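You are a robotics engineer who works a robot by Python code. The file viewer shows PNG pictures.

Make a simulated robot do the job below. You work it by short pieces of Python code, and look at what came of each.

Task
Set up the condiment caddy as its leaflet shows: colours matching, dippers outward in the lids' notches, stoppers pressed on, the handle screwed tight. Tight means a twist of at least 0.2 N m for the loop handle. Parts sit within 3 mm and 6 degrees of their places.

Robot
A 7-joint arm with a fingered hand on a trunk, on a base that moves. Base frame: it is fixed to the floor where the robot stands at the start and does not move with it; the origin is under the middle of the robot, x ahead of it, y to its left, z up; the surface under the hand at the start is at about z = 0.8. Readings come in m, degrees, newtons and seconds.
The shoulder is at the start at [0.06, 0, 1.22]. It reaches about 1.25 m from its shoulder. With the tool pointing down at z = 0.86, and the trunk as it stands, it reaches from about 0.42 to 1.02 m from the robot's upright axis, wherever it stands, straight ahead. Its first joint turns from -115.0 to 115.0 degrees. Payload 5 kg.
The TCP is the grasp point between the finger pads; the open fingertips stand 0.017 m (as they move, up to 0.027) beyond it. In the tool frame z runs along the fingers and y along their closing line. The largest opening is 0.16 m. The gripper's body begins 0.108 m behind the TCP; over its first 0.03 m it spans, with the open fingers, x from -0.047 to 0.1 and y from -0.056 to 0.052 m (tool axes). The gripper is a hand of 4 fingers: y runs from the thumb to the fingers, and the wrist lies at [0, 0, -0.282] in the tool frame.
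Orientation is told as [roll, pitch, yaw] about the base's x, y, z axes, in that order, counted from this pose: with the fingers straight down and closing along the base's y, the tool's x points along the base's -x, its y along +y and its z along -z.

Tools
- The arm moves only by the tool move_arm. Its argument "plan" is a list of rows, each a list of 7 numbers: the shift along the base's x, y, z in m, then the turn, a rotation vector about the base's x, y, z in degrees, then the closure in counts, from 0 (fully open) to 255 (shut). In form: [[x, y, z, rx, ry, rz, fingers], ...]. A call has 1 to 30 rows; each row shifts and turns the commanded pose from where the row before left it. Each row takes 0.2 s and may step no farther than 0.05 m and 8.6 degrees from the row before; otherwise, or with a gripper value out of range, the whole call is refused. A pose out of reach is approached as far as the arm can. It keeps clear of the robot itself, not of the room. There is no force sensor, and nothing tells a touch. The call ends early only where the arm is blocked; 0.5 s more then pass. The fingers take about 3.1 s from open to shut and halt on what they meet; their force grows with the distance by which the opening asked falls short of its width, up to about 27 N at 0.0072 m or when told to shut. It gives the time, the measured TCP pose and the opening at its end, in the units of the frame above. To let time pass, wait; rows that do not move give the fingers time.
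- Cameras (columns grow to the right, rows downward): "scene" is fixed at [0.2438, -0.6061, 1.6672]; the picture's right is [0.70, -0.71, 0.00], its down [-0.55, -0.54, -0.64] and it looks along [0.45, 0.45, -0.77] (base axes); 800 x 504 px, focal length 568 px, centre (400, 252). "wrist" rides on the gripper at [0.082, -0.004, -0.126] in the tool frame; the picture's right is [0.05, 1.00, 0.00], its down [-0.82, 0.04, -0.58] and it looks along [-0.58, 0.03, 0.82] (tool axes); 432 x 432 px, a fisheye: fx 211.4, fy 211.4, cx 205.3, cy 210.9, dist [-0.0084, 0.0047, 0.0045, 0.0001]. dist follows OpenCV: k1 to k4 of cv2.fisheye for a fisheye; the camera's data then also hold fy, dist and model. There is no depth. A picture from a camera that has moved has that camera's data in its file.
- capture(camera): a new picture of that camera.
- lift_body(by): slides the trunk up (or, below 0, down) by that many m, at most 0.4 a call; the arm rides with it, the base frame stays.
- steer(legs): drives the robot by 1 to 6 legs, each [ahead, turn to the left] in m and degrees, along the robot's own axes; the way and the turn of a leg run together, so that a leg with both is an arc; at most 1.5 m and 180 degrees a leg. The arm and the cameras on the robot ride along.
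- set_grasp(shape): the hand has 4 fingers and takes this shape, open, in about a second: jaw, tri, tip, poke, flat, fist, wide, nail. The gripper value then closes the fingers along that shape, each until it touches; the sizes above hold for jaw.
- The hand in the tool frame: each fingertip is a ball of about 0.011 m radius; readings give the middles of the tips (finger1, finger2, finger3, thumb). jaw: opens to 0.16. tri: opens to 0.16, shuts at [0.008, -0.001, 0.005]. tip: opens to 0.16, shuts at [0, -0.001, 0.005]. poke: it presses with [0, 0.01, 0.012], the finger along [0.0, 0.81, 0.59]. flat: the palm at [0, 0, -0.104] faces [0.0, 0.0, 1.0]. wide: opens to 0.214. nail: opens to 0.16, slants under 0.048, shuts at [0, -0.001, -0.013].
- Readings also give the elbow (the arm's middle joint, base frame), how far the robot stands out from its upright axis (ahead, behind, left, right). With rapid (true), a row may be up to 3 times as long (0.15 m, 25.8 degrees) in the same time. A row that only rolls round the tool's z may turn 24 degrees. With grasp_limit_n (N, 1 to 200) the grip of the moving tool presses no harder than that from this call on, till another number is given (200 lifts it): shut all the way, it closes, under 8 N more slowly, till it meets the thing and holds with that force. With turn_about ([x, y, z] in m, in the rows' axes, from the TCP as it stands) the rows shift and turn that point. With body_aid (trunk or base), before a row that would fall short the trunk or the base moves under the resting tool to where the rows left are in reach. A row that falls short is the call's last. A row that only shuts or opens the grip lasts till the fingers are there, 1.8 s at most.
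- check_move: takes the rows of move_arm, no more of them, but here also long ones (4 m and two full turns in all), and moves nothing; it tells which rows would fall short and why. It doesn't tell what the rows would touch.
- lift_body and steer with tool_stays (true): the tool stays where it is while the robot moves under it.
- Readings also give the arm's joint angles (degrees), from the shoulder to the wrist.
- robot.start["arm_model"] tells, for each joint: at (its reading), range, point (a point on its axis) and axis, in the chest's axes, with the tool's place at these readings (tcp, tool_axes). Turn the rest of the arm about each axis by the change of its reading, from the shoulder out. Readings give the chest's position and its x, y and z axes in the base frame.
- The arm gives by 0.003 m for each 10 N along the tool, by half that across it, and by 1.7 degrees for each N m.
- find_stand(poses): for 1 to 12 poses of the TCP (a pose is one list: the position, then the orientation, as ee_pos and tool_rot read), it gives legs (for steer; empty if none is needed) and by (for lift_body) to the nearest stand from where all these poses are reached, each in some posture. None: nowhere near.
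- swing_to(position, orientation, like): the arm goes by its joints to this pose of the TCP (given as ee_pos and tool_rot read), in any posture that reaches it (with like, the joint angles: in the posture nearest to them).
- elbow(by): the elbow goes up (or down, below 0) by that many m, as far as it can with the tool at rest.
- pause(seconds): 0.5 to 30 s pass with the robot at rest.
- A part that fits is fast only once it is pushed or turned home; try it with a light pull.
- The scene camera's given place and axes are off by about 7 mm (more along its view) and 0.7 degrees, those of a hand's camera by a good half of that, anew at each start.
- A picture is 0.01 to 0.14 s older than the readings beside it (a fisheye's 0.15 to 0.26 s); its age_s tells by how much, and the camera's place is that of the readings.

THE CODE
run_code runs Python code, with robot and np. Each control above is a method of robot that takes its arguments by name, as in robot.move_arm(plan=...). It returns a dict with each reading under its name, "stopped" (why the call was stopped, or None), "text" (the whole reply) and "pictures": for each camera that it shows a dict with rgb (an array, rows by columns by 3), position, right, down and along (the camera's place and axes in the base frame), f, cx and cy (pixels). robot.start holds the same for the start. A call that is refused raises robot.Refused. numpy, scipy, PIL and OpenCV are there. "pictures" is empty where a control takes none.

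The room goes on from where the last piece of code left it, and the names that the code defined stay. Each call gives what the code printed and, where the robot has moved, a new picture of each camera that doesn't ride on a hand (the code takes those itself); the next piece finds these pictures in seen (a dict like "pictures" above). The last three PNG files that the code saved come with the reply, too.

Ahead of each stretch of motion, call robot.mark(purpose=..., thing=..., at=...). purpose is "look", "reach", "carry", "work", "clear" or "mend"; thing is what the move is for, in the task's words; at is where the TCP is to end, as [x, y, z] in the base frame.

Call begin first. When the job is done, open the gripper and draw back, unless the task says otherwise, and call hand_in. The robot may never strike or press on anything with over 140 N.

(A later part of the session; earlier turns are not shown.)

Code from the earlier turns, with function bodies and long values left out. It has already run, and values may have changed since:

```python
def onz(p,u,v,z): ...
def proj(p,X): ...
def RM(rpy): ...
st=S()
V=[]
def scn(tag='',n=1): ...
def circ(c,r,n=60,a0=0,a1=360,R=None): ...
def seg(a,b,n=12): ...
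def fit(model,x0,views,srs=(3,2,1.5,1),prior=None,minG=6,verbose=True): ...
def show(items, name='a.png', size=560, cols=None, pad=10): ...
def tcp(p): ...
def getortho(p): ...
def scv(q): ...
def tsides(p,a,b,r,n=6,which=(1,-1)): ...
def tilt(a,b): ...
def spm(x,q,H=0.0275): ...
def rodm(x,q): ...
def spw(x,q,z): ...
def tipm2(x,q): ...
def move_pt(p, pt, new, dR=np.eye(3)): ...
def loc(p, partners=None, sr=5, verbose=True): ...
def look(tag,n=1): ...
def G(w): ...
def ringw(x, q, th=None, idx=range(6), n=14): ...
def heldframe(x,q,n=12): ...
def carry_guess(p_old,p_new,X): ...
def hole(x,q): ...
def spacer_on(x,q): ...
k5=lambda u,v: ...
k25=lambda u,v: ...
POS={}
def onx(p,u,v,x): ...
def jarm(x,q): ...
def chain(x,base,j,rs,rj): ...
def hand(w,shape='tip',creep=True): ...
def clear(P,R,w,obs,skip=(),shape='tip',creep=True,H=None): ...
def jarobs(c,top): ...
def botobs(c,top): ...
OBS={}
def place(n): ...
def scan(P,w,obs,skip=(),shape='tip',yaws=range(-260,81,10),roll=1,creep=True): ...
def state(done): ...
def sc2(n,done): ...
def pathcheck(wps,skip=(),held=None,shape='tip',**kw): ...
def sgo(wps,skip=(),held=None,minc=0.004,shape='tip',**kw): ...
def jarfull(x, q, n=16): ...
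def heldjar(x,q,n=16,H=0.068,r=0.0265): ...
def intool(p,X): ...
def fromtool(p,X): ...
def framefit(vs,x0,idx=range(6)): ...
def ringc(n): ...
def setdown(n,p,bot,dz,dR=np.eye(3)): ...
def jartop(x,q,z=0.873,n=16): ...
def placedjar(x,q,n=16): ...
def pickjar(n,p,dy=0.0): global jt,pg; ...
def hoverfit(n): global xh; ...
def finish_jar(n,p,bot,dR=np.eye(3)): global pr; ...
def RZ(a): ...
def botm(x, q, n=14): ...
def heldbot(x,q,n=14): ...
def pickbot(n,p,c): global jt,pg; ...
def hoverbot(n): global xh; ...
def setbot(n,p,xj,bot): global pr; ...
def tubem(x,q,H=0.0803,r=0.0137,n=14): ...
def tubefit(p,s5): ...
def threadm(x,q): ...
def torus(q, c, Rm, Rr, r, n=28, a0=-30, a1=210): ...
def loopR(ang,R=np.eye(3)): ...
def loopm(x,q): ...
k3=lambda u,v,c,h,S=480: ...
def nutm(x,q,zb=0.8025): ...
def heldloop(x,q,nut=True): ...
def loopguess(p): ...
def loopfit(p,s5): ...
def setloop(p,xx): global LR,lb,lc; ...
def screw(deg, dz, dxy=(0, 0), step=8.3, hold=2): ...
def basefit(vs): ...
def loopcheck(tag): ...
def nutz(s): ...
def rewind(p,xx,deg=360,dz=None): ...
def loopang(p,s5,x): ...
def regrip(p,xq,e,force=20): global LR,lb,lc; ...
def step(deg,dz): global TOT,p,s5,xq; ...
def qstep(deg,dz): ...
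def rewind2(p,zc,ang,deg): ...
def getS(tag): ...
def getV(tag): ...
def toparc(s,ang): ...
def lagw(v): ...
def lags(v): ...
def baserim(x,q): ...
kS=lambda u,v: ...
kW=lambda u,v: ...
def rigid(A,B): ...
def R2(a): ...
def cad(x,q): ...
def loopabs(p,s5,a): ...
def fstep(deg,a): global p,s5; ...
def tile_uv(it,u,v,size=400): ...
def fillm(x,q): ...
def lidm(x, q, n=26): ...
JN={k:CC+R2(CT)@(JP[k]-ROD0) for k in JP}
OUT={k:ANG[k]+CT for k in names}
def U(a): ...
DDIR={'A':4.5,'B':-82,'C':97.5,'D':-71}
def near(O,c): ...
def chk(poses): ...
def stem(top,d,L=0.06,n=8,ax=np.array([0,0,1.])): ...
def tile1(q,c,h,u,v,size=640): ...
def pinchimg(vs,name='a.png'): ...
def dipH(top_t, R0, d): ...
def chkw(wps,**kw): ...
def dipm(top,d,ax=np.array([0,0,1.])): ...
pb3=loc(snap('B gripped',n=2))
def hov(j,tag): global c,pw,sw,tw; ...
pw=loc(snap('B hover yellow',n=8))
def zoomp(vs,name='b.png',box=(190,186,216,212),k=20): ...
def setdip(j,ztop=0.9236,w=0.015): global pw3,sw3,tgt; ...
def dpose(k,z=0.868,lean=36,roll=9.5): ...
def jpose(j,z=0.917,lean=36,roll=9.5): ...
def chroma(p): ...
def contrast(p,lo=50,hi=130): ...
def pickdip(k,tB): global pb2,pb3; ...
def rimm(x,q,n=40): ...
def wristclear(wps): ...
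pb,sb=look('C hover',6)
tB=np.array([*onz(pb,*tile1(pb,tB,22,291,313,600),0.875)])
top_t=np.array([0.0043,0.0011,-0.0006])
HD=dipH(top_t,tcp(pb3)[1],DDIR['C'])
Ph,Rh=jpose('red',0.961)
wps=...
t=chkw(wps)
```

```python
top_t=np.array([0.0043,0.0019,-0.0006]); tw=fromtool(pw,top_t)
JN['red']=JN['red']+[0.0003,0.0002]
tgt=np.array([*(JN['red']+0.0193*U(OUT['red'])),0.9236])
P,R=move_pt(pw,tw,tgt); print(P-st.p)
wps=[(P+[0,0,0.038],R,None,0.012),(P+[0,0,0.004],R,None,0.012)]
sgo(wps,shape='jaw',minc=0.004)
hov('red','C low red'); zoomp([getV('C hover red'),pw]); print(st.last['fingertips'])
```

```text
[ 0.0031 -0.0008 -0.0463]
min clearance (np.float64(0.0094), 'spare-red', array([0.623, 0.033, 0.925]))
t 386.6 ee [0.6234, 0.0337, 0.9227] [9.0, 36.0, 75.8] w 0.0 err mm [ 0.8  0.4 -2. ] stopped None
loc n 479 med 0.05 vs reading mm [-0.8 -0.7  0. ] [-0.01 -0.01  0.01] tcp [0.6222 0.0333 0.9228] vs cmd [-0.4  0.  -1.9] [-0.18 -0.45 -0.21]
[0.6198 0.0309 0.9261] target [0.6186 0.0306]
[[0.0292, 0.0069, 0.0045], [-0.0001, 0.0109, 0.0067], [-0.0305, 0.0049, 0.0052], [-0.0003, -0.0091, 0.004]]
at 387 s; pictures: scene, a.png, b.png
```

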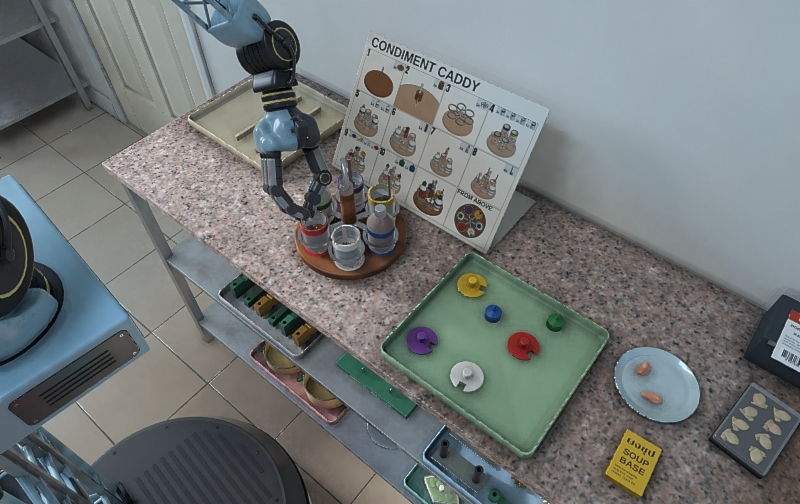

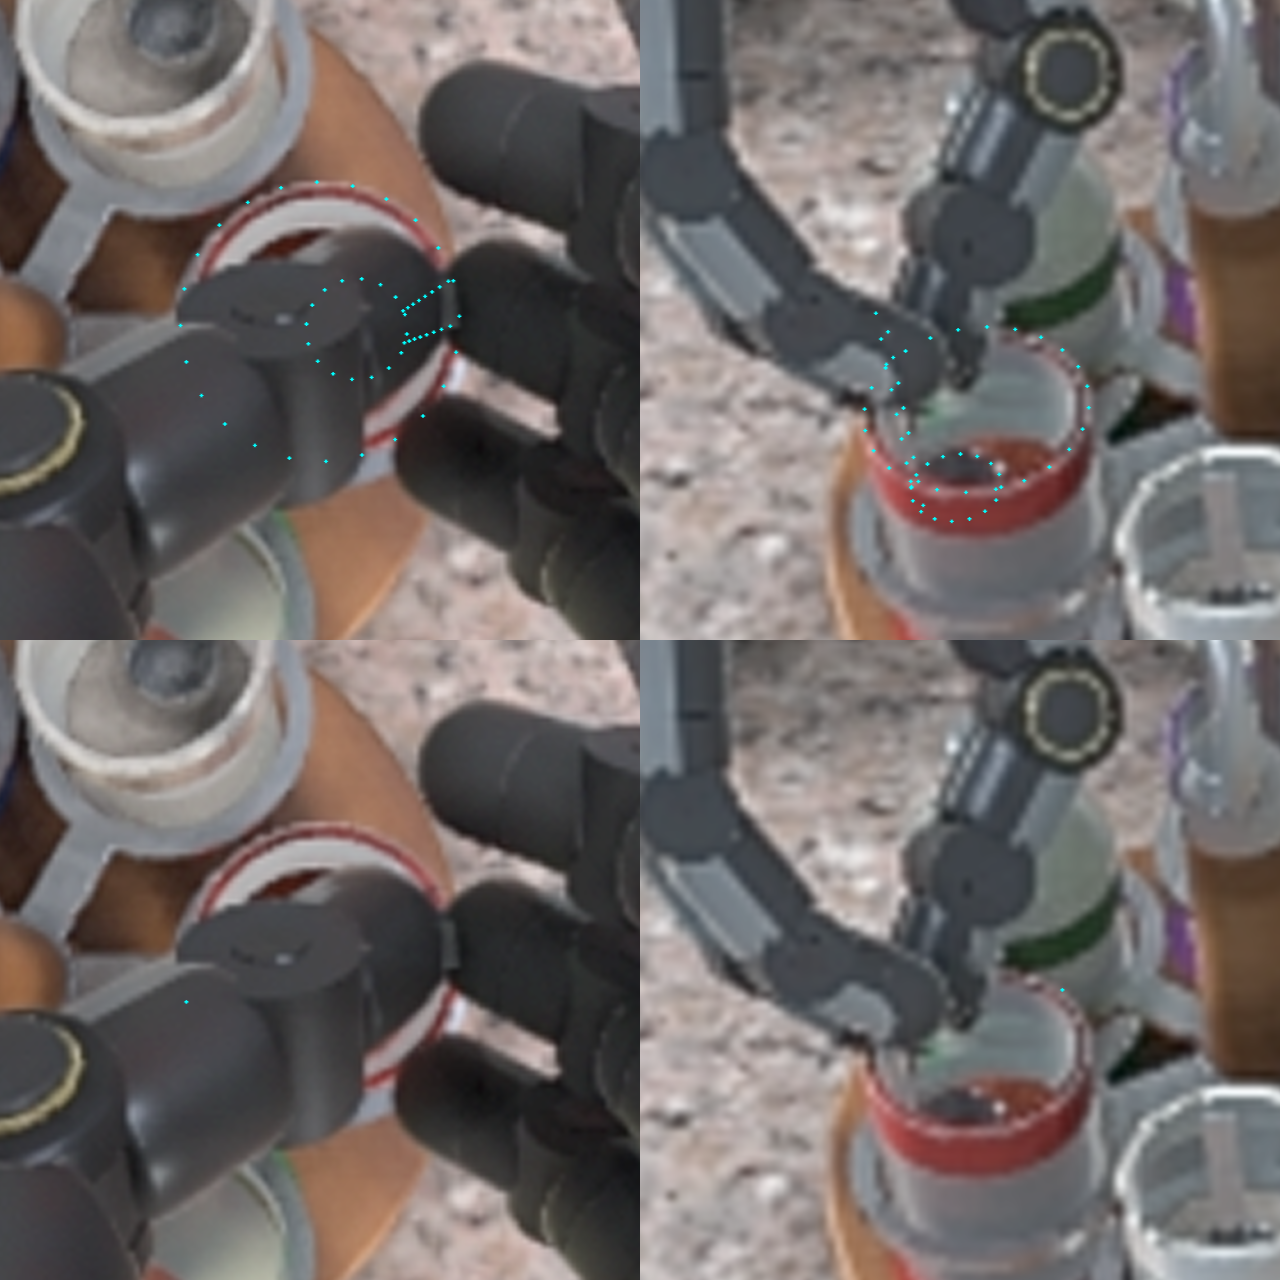

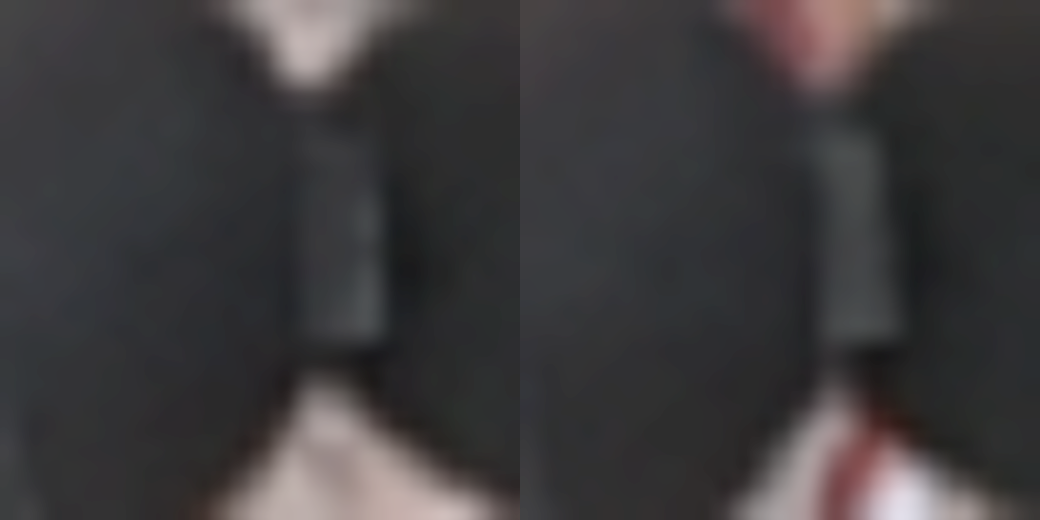

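```python
setdip('red',w=0.015)
```

```text
[-0.0012 -0.0003 -0.0025]
t 387.5 ee [0.6233, 0.0318, 0.9213] [8.9, 36.0, 75.8] w 0.0 err mm [ 1.9 -1.2 -0.9] stopped None
loc n 477 med 0.04 vs reading mm [-1.1  0.5  0.9] [ 0.   -0.05 -0.03] tcp [0.6213 0.0324 0.9217] vs cmd [-0.2 -0.6 -0.5] [-0.14 -0.5  -0.18]
top err mm [ 0.3 -0.6  1.4]
t 389.7 ee [0.6233, 0.0318, 0.9211] [8.9, 36.0, 75.8] w 0.014 err mm [ 1.9 -1.2 -1.1] stopped None
[[0.0295, 0.0172, 0.0064], [-0.0006, 0.0178, 0.0069], [-0.0304, 0.0175, 0.0062], [0.0004, -0.0204, 0.0031]]
loc n 505 med 0.05 vs reading mm [-0.9  0.6  0.5] [-0.01 -0.03 -0.04] tcp [0.6215 0.0325 0.9211] vs cmd [ 0.  -0.5 -1.1] [-0.13 -0.47 -0.19]
at 390 s; pictures: scene, a.png
```

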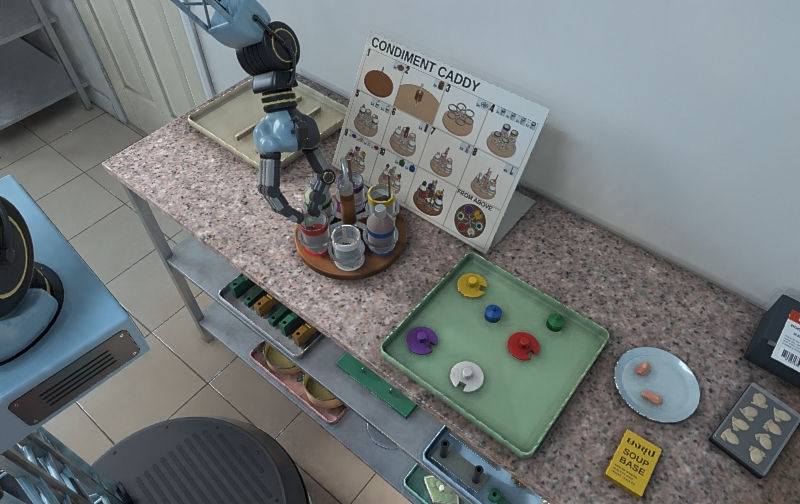

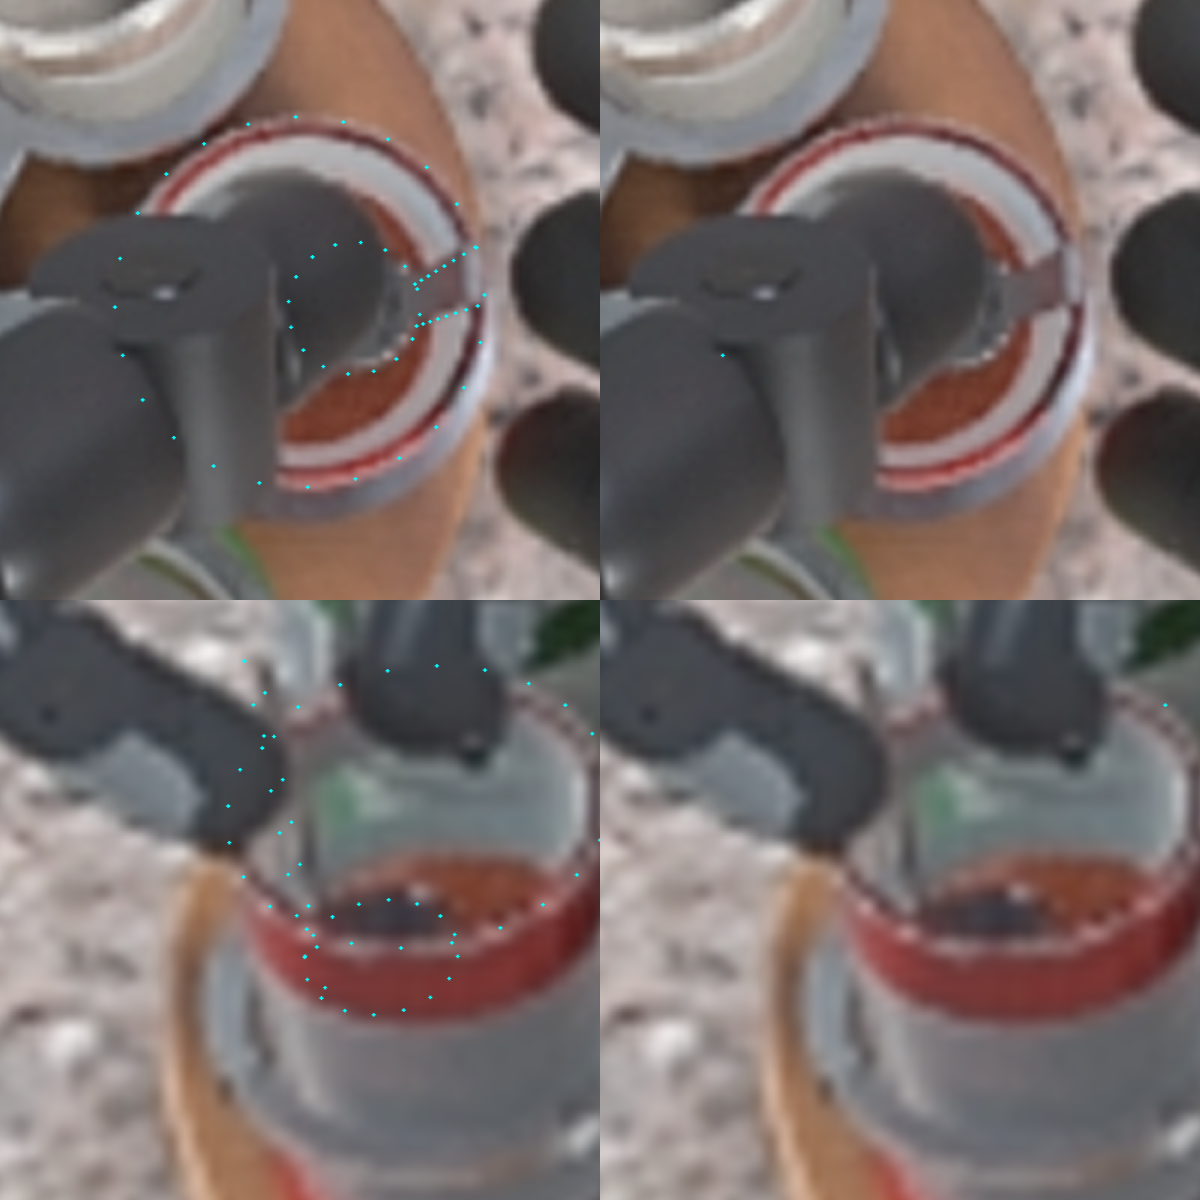

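```python
sT=scv(scn('tray clear',n=12))
print([ (i,v['tag']) for i,v in enumerate(V)][-60:])
print(POS)
def zen(v,X):
    d=X-v['position']; return np.linalg.norm(d),np.degrees(np.arccos(-d[2]/np.linalg.norm(d))),proj(v,X)
for n in ('lid white','lid purple','lid red','lid yellow'):
    X=np.array([*POS[n][:2],0.815]); L=[]
    for i,v in enumerate(V):
        d,z,a=zen(v,X)
        if d<0.30 and np.hypot(*(a-[205,211]))<200 and a[1]<330: L.append((i,v['tag'],round(float(d),2),int(z),int(a[0]),int(a[1])))
    print(n,L)
```

```text
[(105, 'turn 1197'), (106, 'rewound'), (107, 'loop regripped'), (108, 'turn 1221'), (109, 'turn 1245'), (110, 'turn 1269'), (111, 'turn 1293'), (112, 'turn 1317'), (113, 'turn 1341'), (114, 'turn 1365'), (115, 'turn 1389'), (116, 'turn 1413'), (117, 'turn 1437'), (118, 'turn 1461'), (119, 'turn 1481'), (120, 'turn 1501'), (121, 'opened after slip'), (122, 'fork open'), (123, 'fork set'), (124, 'fork'), (125, 'fork'), (126, 'fork'), (127, 'fork'), (128, 'fork'), (129, 'fork'), (130, 'fork'), (131, 'fork'), (132, 'handle released'), (133, 'above A'), (134, 'at A'), (135, 'A gripped'), (136, 'A lifted'), (137, 'A lifted'), (138, 'A hover white'), (139, 'A down'), (140, 'A released'), (141, 'mid to B'), (142, 'B hover'), (143, 'B down'), (144, 'B gripped'), (145, 'B hover yellow'), (146, 'B hover yellow'), (147, 'B low yellow'), (148, 'set yellow'), (149, 'released yellow'), (150, 'D hover'), (151, 'D hover'), (152, 'D down'), (153, 'D gripped'), (154, 'D hover purple'), (155, 'D low purple'), (156, 'set purple'), (157, 'released purple'), (158, 'C hover'), (159, 'C down'), (160, 'C gripped'), (161, 'C hover red'), (162, 'C low red'), (163, 'set red'), (164, 'released red')]
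{'purple': array([ 0.7024, -0.3293,  0.8693]), 'yellow': array([ 0.8146, -0.3371,  0.87  ]), 'red': array([ 0.6978, -0.4799,  0.8698]), 'white': array([ 0.6209, -0.4785,  0.8714]), 'bluebot': array([ 0.6997, -0.254 ,  0.9044]), 'greenbot': array([ 0.8145, -0.4738,  0.9032]), 'lid purple': array([ 0.6275, -0.2678,  0.8256]), 'lid yellow': array([ 0.7796, -0.253 ,  0.825 ]), 'lid red': array([ 0.7427, -0.4016,  0.8262]), 'lid white': array([ 0.6308, -0.3697,  0.8248]), 'stop blue': array([ 0.7545, -0.3218,  0.8258]), 'stop green': array([ 0.8259, -0.4103,  0.8258])}
lid white [(30, 'above white', 0.28, 32, 284, 171), (31, 'white gripped', 0.23, 41, 304, 195), (35, 'above red', 0.24, 15, 247, 47), (36, 'red gripped', 0.19, 20, 263, 36), (40, 'above purple', 0.25, 22, 132, 136), (41, 'purple gripped', 0.2, 29, 115, 155), (45, 'above blue bottle', 0.26, 12, 193, 36), (46, 'bluebot gripped', 0.22, 14, 197, 29), (133, 'above A', 0.25, 19, 228, 269), (134, 'at A', 0.22, 22, 235, 279), (135, 'A gripped', 0.22, 22, 235, 279), (136, 'A lifted', 0.29, 18, 221, 267), (137, 'A lifted', 0.29, 18, 221, 267), (142, 'B hover', 0.24, 15, 230, 180), (143, 'B down', 0.21, 17, 236, 177), (144, 'B gripped', 0.21, 17, 236, 177), (150, 'D hover', 0.28, 33, 71, 283), (151, 'D hover', 0.28, 33, 71, 283), (152, 'D down', 0.26, 37, 59, 292), (153, 'D gripped', 0.26, 37, 59, 292), (158, 'C hover', 0.25, 20, 222, 161), (159, 'C down', 0.22, 23, 229, 152), (160, 'C gripped', 0.22, 23, 229, 152)]
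lid purple [(31, 'white gripped', 0.3, 54, 366, 203), (33, 'white down', 0.29, 48, 17, 144), (34, 'white released', 0.29, 48, 17, 144), (40, 'above purple', 0.23, 5, 189, 64), (41, 'purple gripped', 0.18, 6, 185, 61), (45, 'above blue bottle', 0.26, 13, 243, 107), (46, 'bluebot gripped', 0.22, 17, 254, 112), (133, 'above A', 0.25, 15, 231, 182), (134, 'at A', 0.21, 17, 238, 179), (135, 'A gripped', 0.21, 17, 238, 179), (136, 'A lifted', 0.28, 12, 224, 191), (137, 'A lifted', 0.28, 12, 224, 191), (142, 'B hover', 0.24, 15, 141, 171), (143, 'B down', 0.21, 18, 135, 167), (144, 'B gripped', 0.21, 18, 135, 167), (158, 'C hover', 0.29, 36, 296, 171), (159, 'C down', 0.27, 40, 310, 165), (160, 'C gripped', 0.27, 40, 310, 165)]
lid red [(24, 'above yellow', 0.24, 11, 154, 84), (25, 'at yellow', 0.18, 15, 137, 86), (26, 'yellow gripped', 0.18, 15, 137, 86), (31, 'white gripped', 0.28, 51, 249, 265), (35, 'above red', 0.26, 25, 277, 142), (36, 'red gripped', 0.21, 33, 297, 161), (40, 'above purple', 0.28, 34, 187, 206), (41, 'purple gripped', 0.24, 42, 186, 237), (45, 'above blue bottle', 0.28, 24, 99, 74), (46, 'bluebot gripped', 0.24, 27, 88, 74), (51, 'above green bottle', 0.29, 30, 274, 165), (52, 'greenbot gripped', 0.26, 34, 282, 177), (134, 'at A', 0.28, 43, 318, 299), (135, 'A gripped', 0.28, 43, 318, 299), (142, 'B hover', 0.29, 36, 261, 102), (143, 'B down', 0.27, 40, 270, 91), (144, 'B gripped', 0.27, 40, 270, 92), (150, 'D hover', 0.24, 15, 115, 202), (151, 'D hover', 0.24, 15, 115, 202), (152, 'D down', 0.21, 18, 106, 201), (153, 'D gripped', 0.21, 18, 106, 201), (158, 'C hover', 0.24, 11, 186, 256), (159, 'C down', 0.21, 13, 189, 260), (160, 'C gripped', 0.21, 13, 188, 260)]
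lid yellow [(24, 'above yellow', 0.26, 25, 280, 135), (25, 'at yellow', 0.21, 32, 299, 151), (26, 'yellow gripped', 0.21, 32, 299, 151), (28, 'yellow down', 0.3, 51, 18, 165), (29, 'yellow released', 0.3, 51, 18, 165), (40, 'above purple', 0.27, 29, 291, 148), (41, 'purple gripped', 0.22, 37, 312, 169), (45, 'above blue bottle', 0.29, 29, 148, 180), (46, 'bluebot gripped', 0.26, 32, 146, 193), (49, 'bluebot down', 0.28, 34, 62, 70), (134, 'at A', 0.29, 45, 349, 182), (135, 'A gripped', 0.29, 45, 349, 182), (143, 'B down', 0.29, 44, 151, 50), (144, 'B gripped', 0.29, 44, 151, 50), (158, 'C hover', 0.3, 38, 295, 286), (159, 'C down', 0.28, 42, 308, 291), (160, 'C gripped', 0.28, 42, 308, 291)]
at 390 s; pictures: none, as the robot has not moved
```

```python
LV={'white':[35,36,45,46,137,158,159],'purple':[40,41,45,46,142,143],'red':[24,25,35,36,46,152],'yellow':[24,25,40,41,45,46]}
ND={'white':191,'purple':-83,'red':-99,'yellow':-70}
LX={k:np.array([*POS['lid '+k][:2],0.811,0.0278,ND[k],0.00625,0.0145,0.825,0.0073]) for k in LV}
it=[]
for k in LV:
    for i in LV[k][:4]: it.append((V[i],lidm(LX[k],V[i]),np.array([*LX[k][:2],0.815]),38))
show(it,'a.png',400,cols=4)
it=[(sT,lidm(LX[k],sT)[:1],np.array([*LX[k][:2],0.815]),22) for k in LV]+[(sT,lidm(LX[k],sT)[:1],np.array([*POS[k2][:2],0.815]),16) for k2 in ('stop blue','stop green')]
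show(it,'b.png',500,cols=3)
```

```text
at 390 s; pictures: a.png, b.png
```

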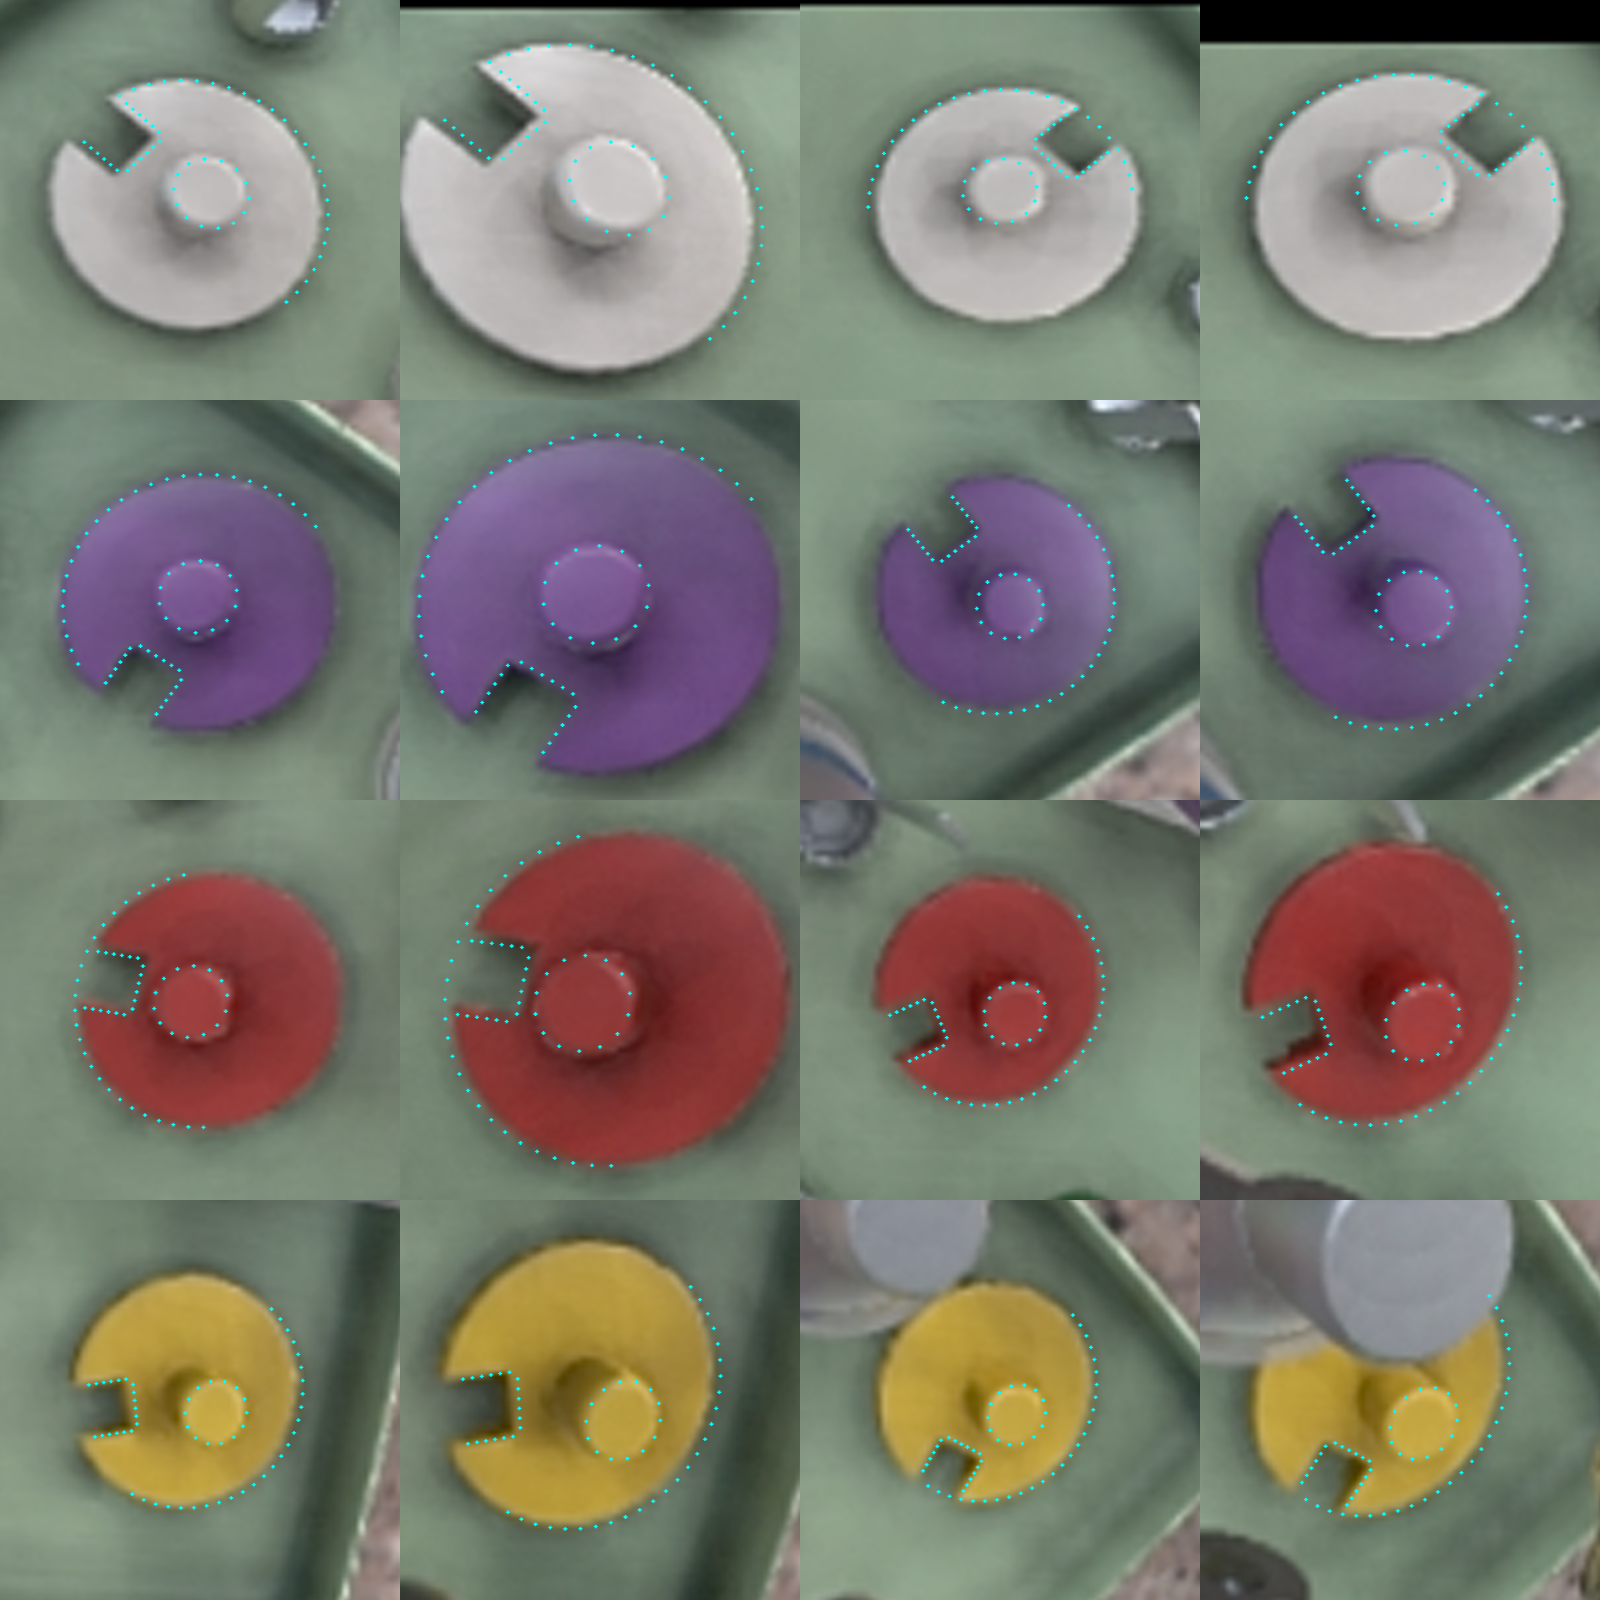

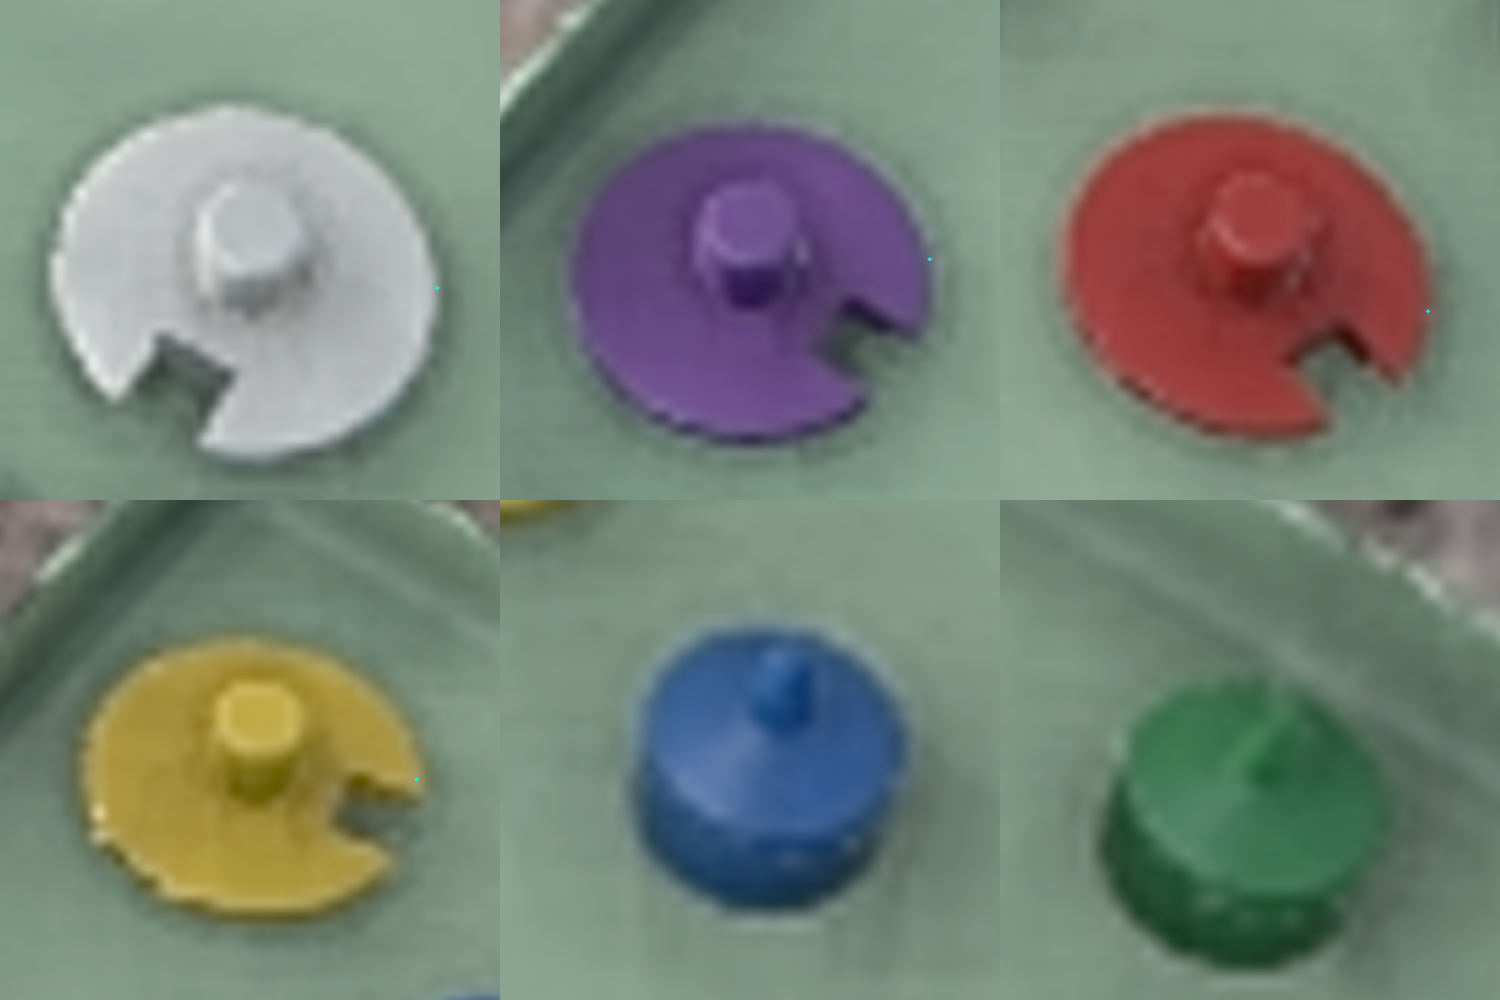

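```python
def lidm(x,q,n=36,knob=True,R=None):
    # cx,cy,zrim,r,notch dir,notch half width,notch inner radius,knob z,knob r
    R=np.eye(3) if R is None else R
    c=np.array(x[:3]); a=np.radians(x[4]); u=R@np.array([np.cos(a),np.sin(a),0]); v=R@np.array([-np.sin(a),np.cos(a),0]); up=R[:,2]
    L=[circ(c,x[3],n,x[4]+20,x[4]+340,R),seg(c+u*(x[6]+0.002)+v*x[5],c+u*(x[3]-0.003)+v*x[5],6),seg(c+u*(x[6]+0.002)-v*x[5],c+u*(x[3]-0.003)-v*x[5],6),seg(c+u*x[6]-v*(x[5]-0.002),c+u*x[6]+v*(x[5]-0.002),5)]
    if knob: L.append(circ(c+up*(x[7]-x[2]),x[8],14,R=R))
    return np.vstack(L)
LV={'white':[35,36,45,46,137,158],'purple':[40,41,45,46],'red':[24,25,35,36,152],'yellow':[24,25,40]}
it=[]
for k in LV:
    LX[k]=fit(lidm,LX[k],[V[i] for i in LV[k]]+[sT],srs=(3,2,1.5,1),prior=[.003,.003,.002,.001,5,.001,.001,.002,.001])
    it+=[(V[i],lidm(LX[k],V[i]),np.array([*LX[k][:2],0.815]),38) for i in LV[k][:3]]+[(sT,lidm(LX[k],sT),np.array([*LX[k][:2],0.815]),22)]
show(it,'a.png',400,cols=4)
SV={}
for n in ('stop blue','stop green'):
    X=np.array([*POS[n][:2],0.815]); L=[]
    for i,v in enumerate(V):
        d,z,a=zen(v,X)
        if d<0.30 and np.hypot(*(a-[205,211]))<205 and a[1]<330 and a[1]>15: L.append((i,round(float(d),2),int(z),int(a[0]),int(a[1])))
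    print(n,L); SV[n]=[l[0] for l in L]
show([(V[i],np.array([[*POS[n][:2],0.7]]),np.array([*POS[n][:2],0.815]),24) for n in SV for i in SV[n]],'b.png',260,cols=7)
```

```text
fit [  0.6295  -0.3699   0.808    0.028  192.9627   0.0064   0.0146   0.824    0.0075] n ['67/67', '67/67', '67/67', '63/67', '65/67', '43/67', '67/67'] med 0.24
fit [  0.6268  -0.2679   0.8099   0.0272 -82.0045   0.0064   0.0151   0.8264   0.0069] n ['62/67', '66/67', '67/67', '67/67', '65/67'] med 0.19
fit [  0.743   -0.4017   0.807    0.0281 -99.5734   0.0071   0.0151   0.8244   0.0077] n ['63/67', '59/67', '67/67', '60/67', '41/67', '67/67'] med 0.2
fit [  0.7796  -0.2538   0.8096   0.0277 -68.3563   0.0063   0.0151   0.8249   0.0075] n ['67/67', '66/67', '67/67', '67/67'] med 0.12
stop blue [(24, 0.24, 9, 227, 102), (25, 0.18, 11, 233, 109), (26, 0.18, 11, 233, 109), (35, 0.29, 35, 331, 119), (36, 0.24, 43, 361, 132), (40, 0.26, 26, 237, 171), (41, 0.21, 34, 246, 198), (45, 0.27, 21, 130, 129), (46, 0.23, 23, 124, 136), (134, 0.27, 41, 334, 236), (135, 0.27, 41, 334, 236), (142, 0.29, 35, 202, 83), (143, 0.26, 39, 204, 70), (144, 0.26, 39, 204, 70), (150, 0.27, 32, 61, 174), (151, 0.27, 32, 61, 174), (152, 0.25, 35, 48, 170), (153, 0.25, 35, 48, 170), (158, 0.26, 26, 252, 268), (159, 0.23, 29, 262, 273), (160, 0.23, 29, 262, 273)]
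stop green [(24, 0.26, 24, 143, 154), (25, 0.21, 31, 126, 176), (26, 0.21, 31, 126, 176), (36, 0.26, 48, 316, 220), (41, 0.29, 52, 230, 271), (46, 0.28, 40, 40, 120), (51, 0.29, 30, 218, 189), (52, 0.26, 33, 219, 203), (150, 0.25, 22, 146, 135), (151, 0.25, 22, 146, 135), (152, 0.22, 25, 142, 126), (153, 0.23, 25, 142, 126), (158, 0.27, 28, 174, 321)]
at 390 s; pictures: a.png, b.png
```

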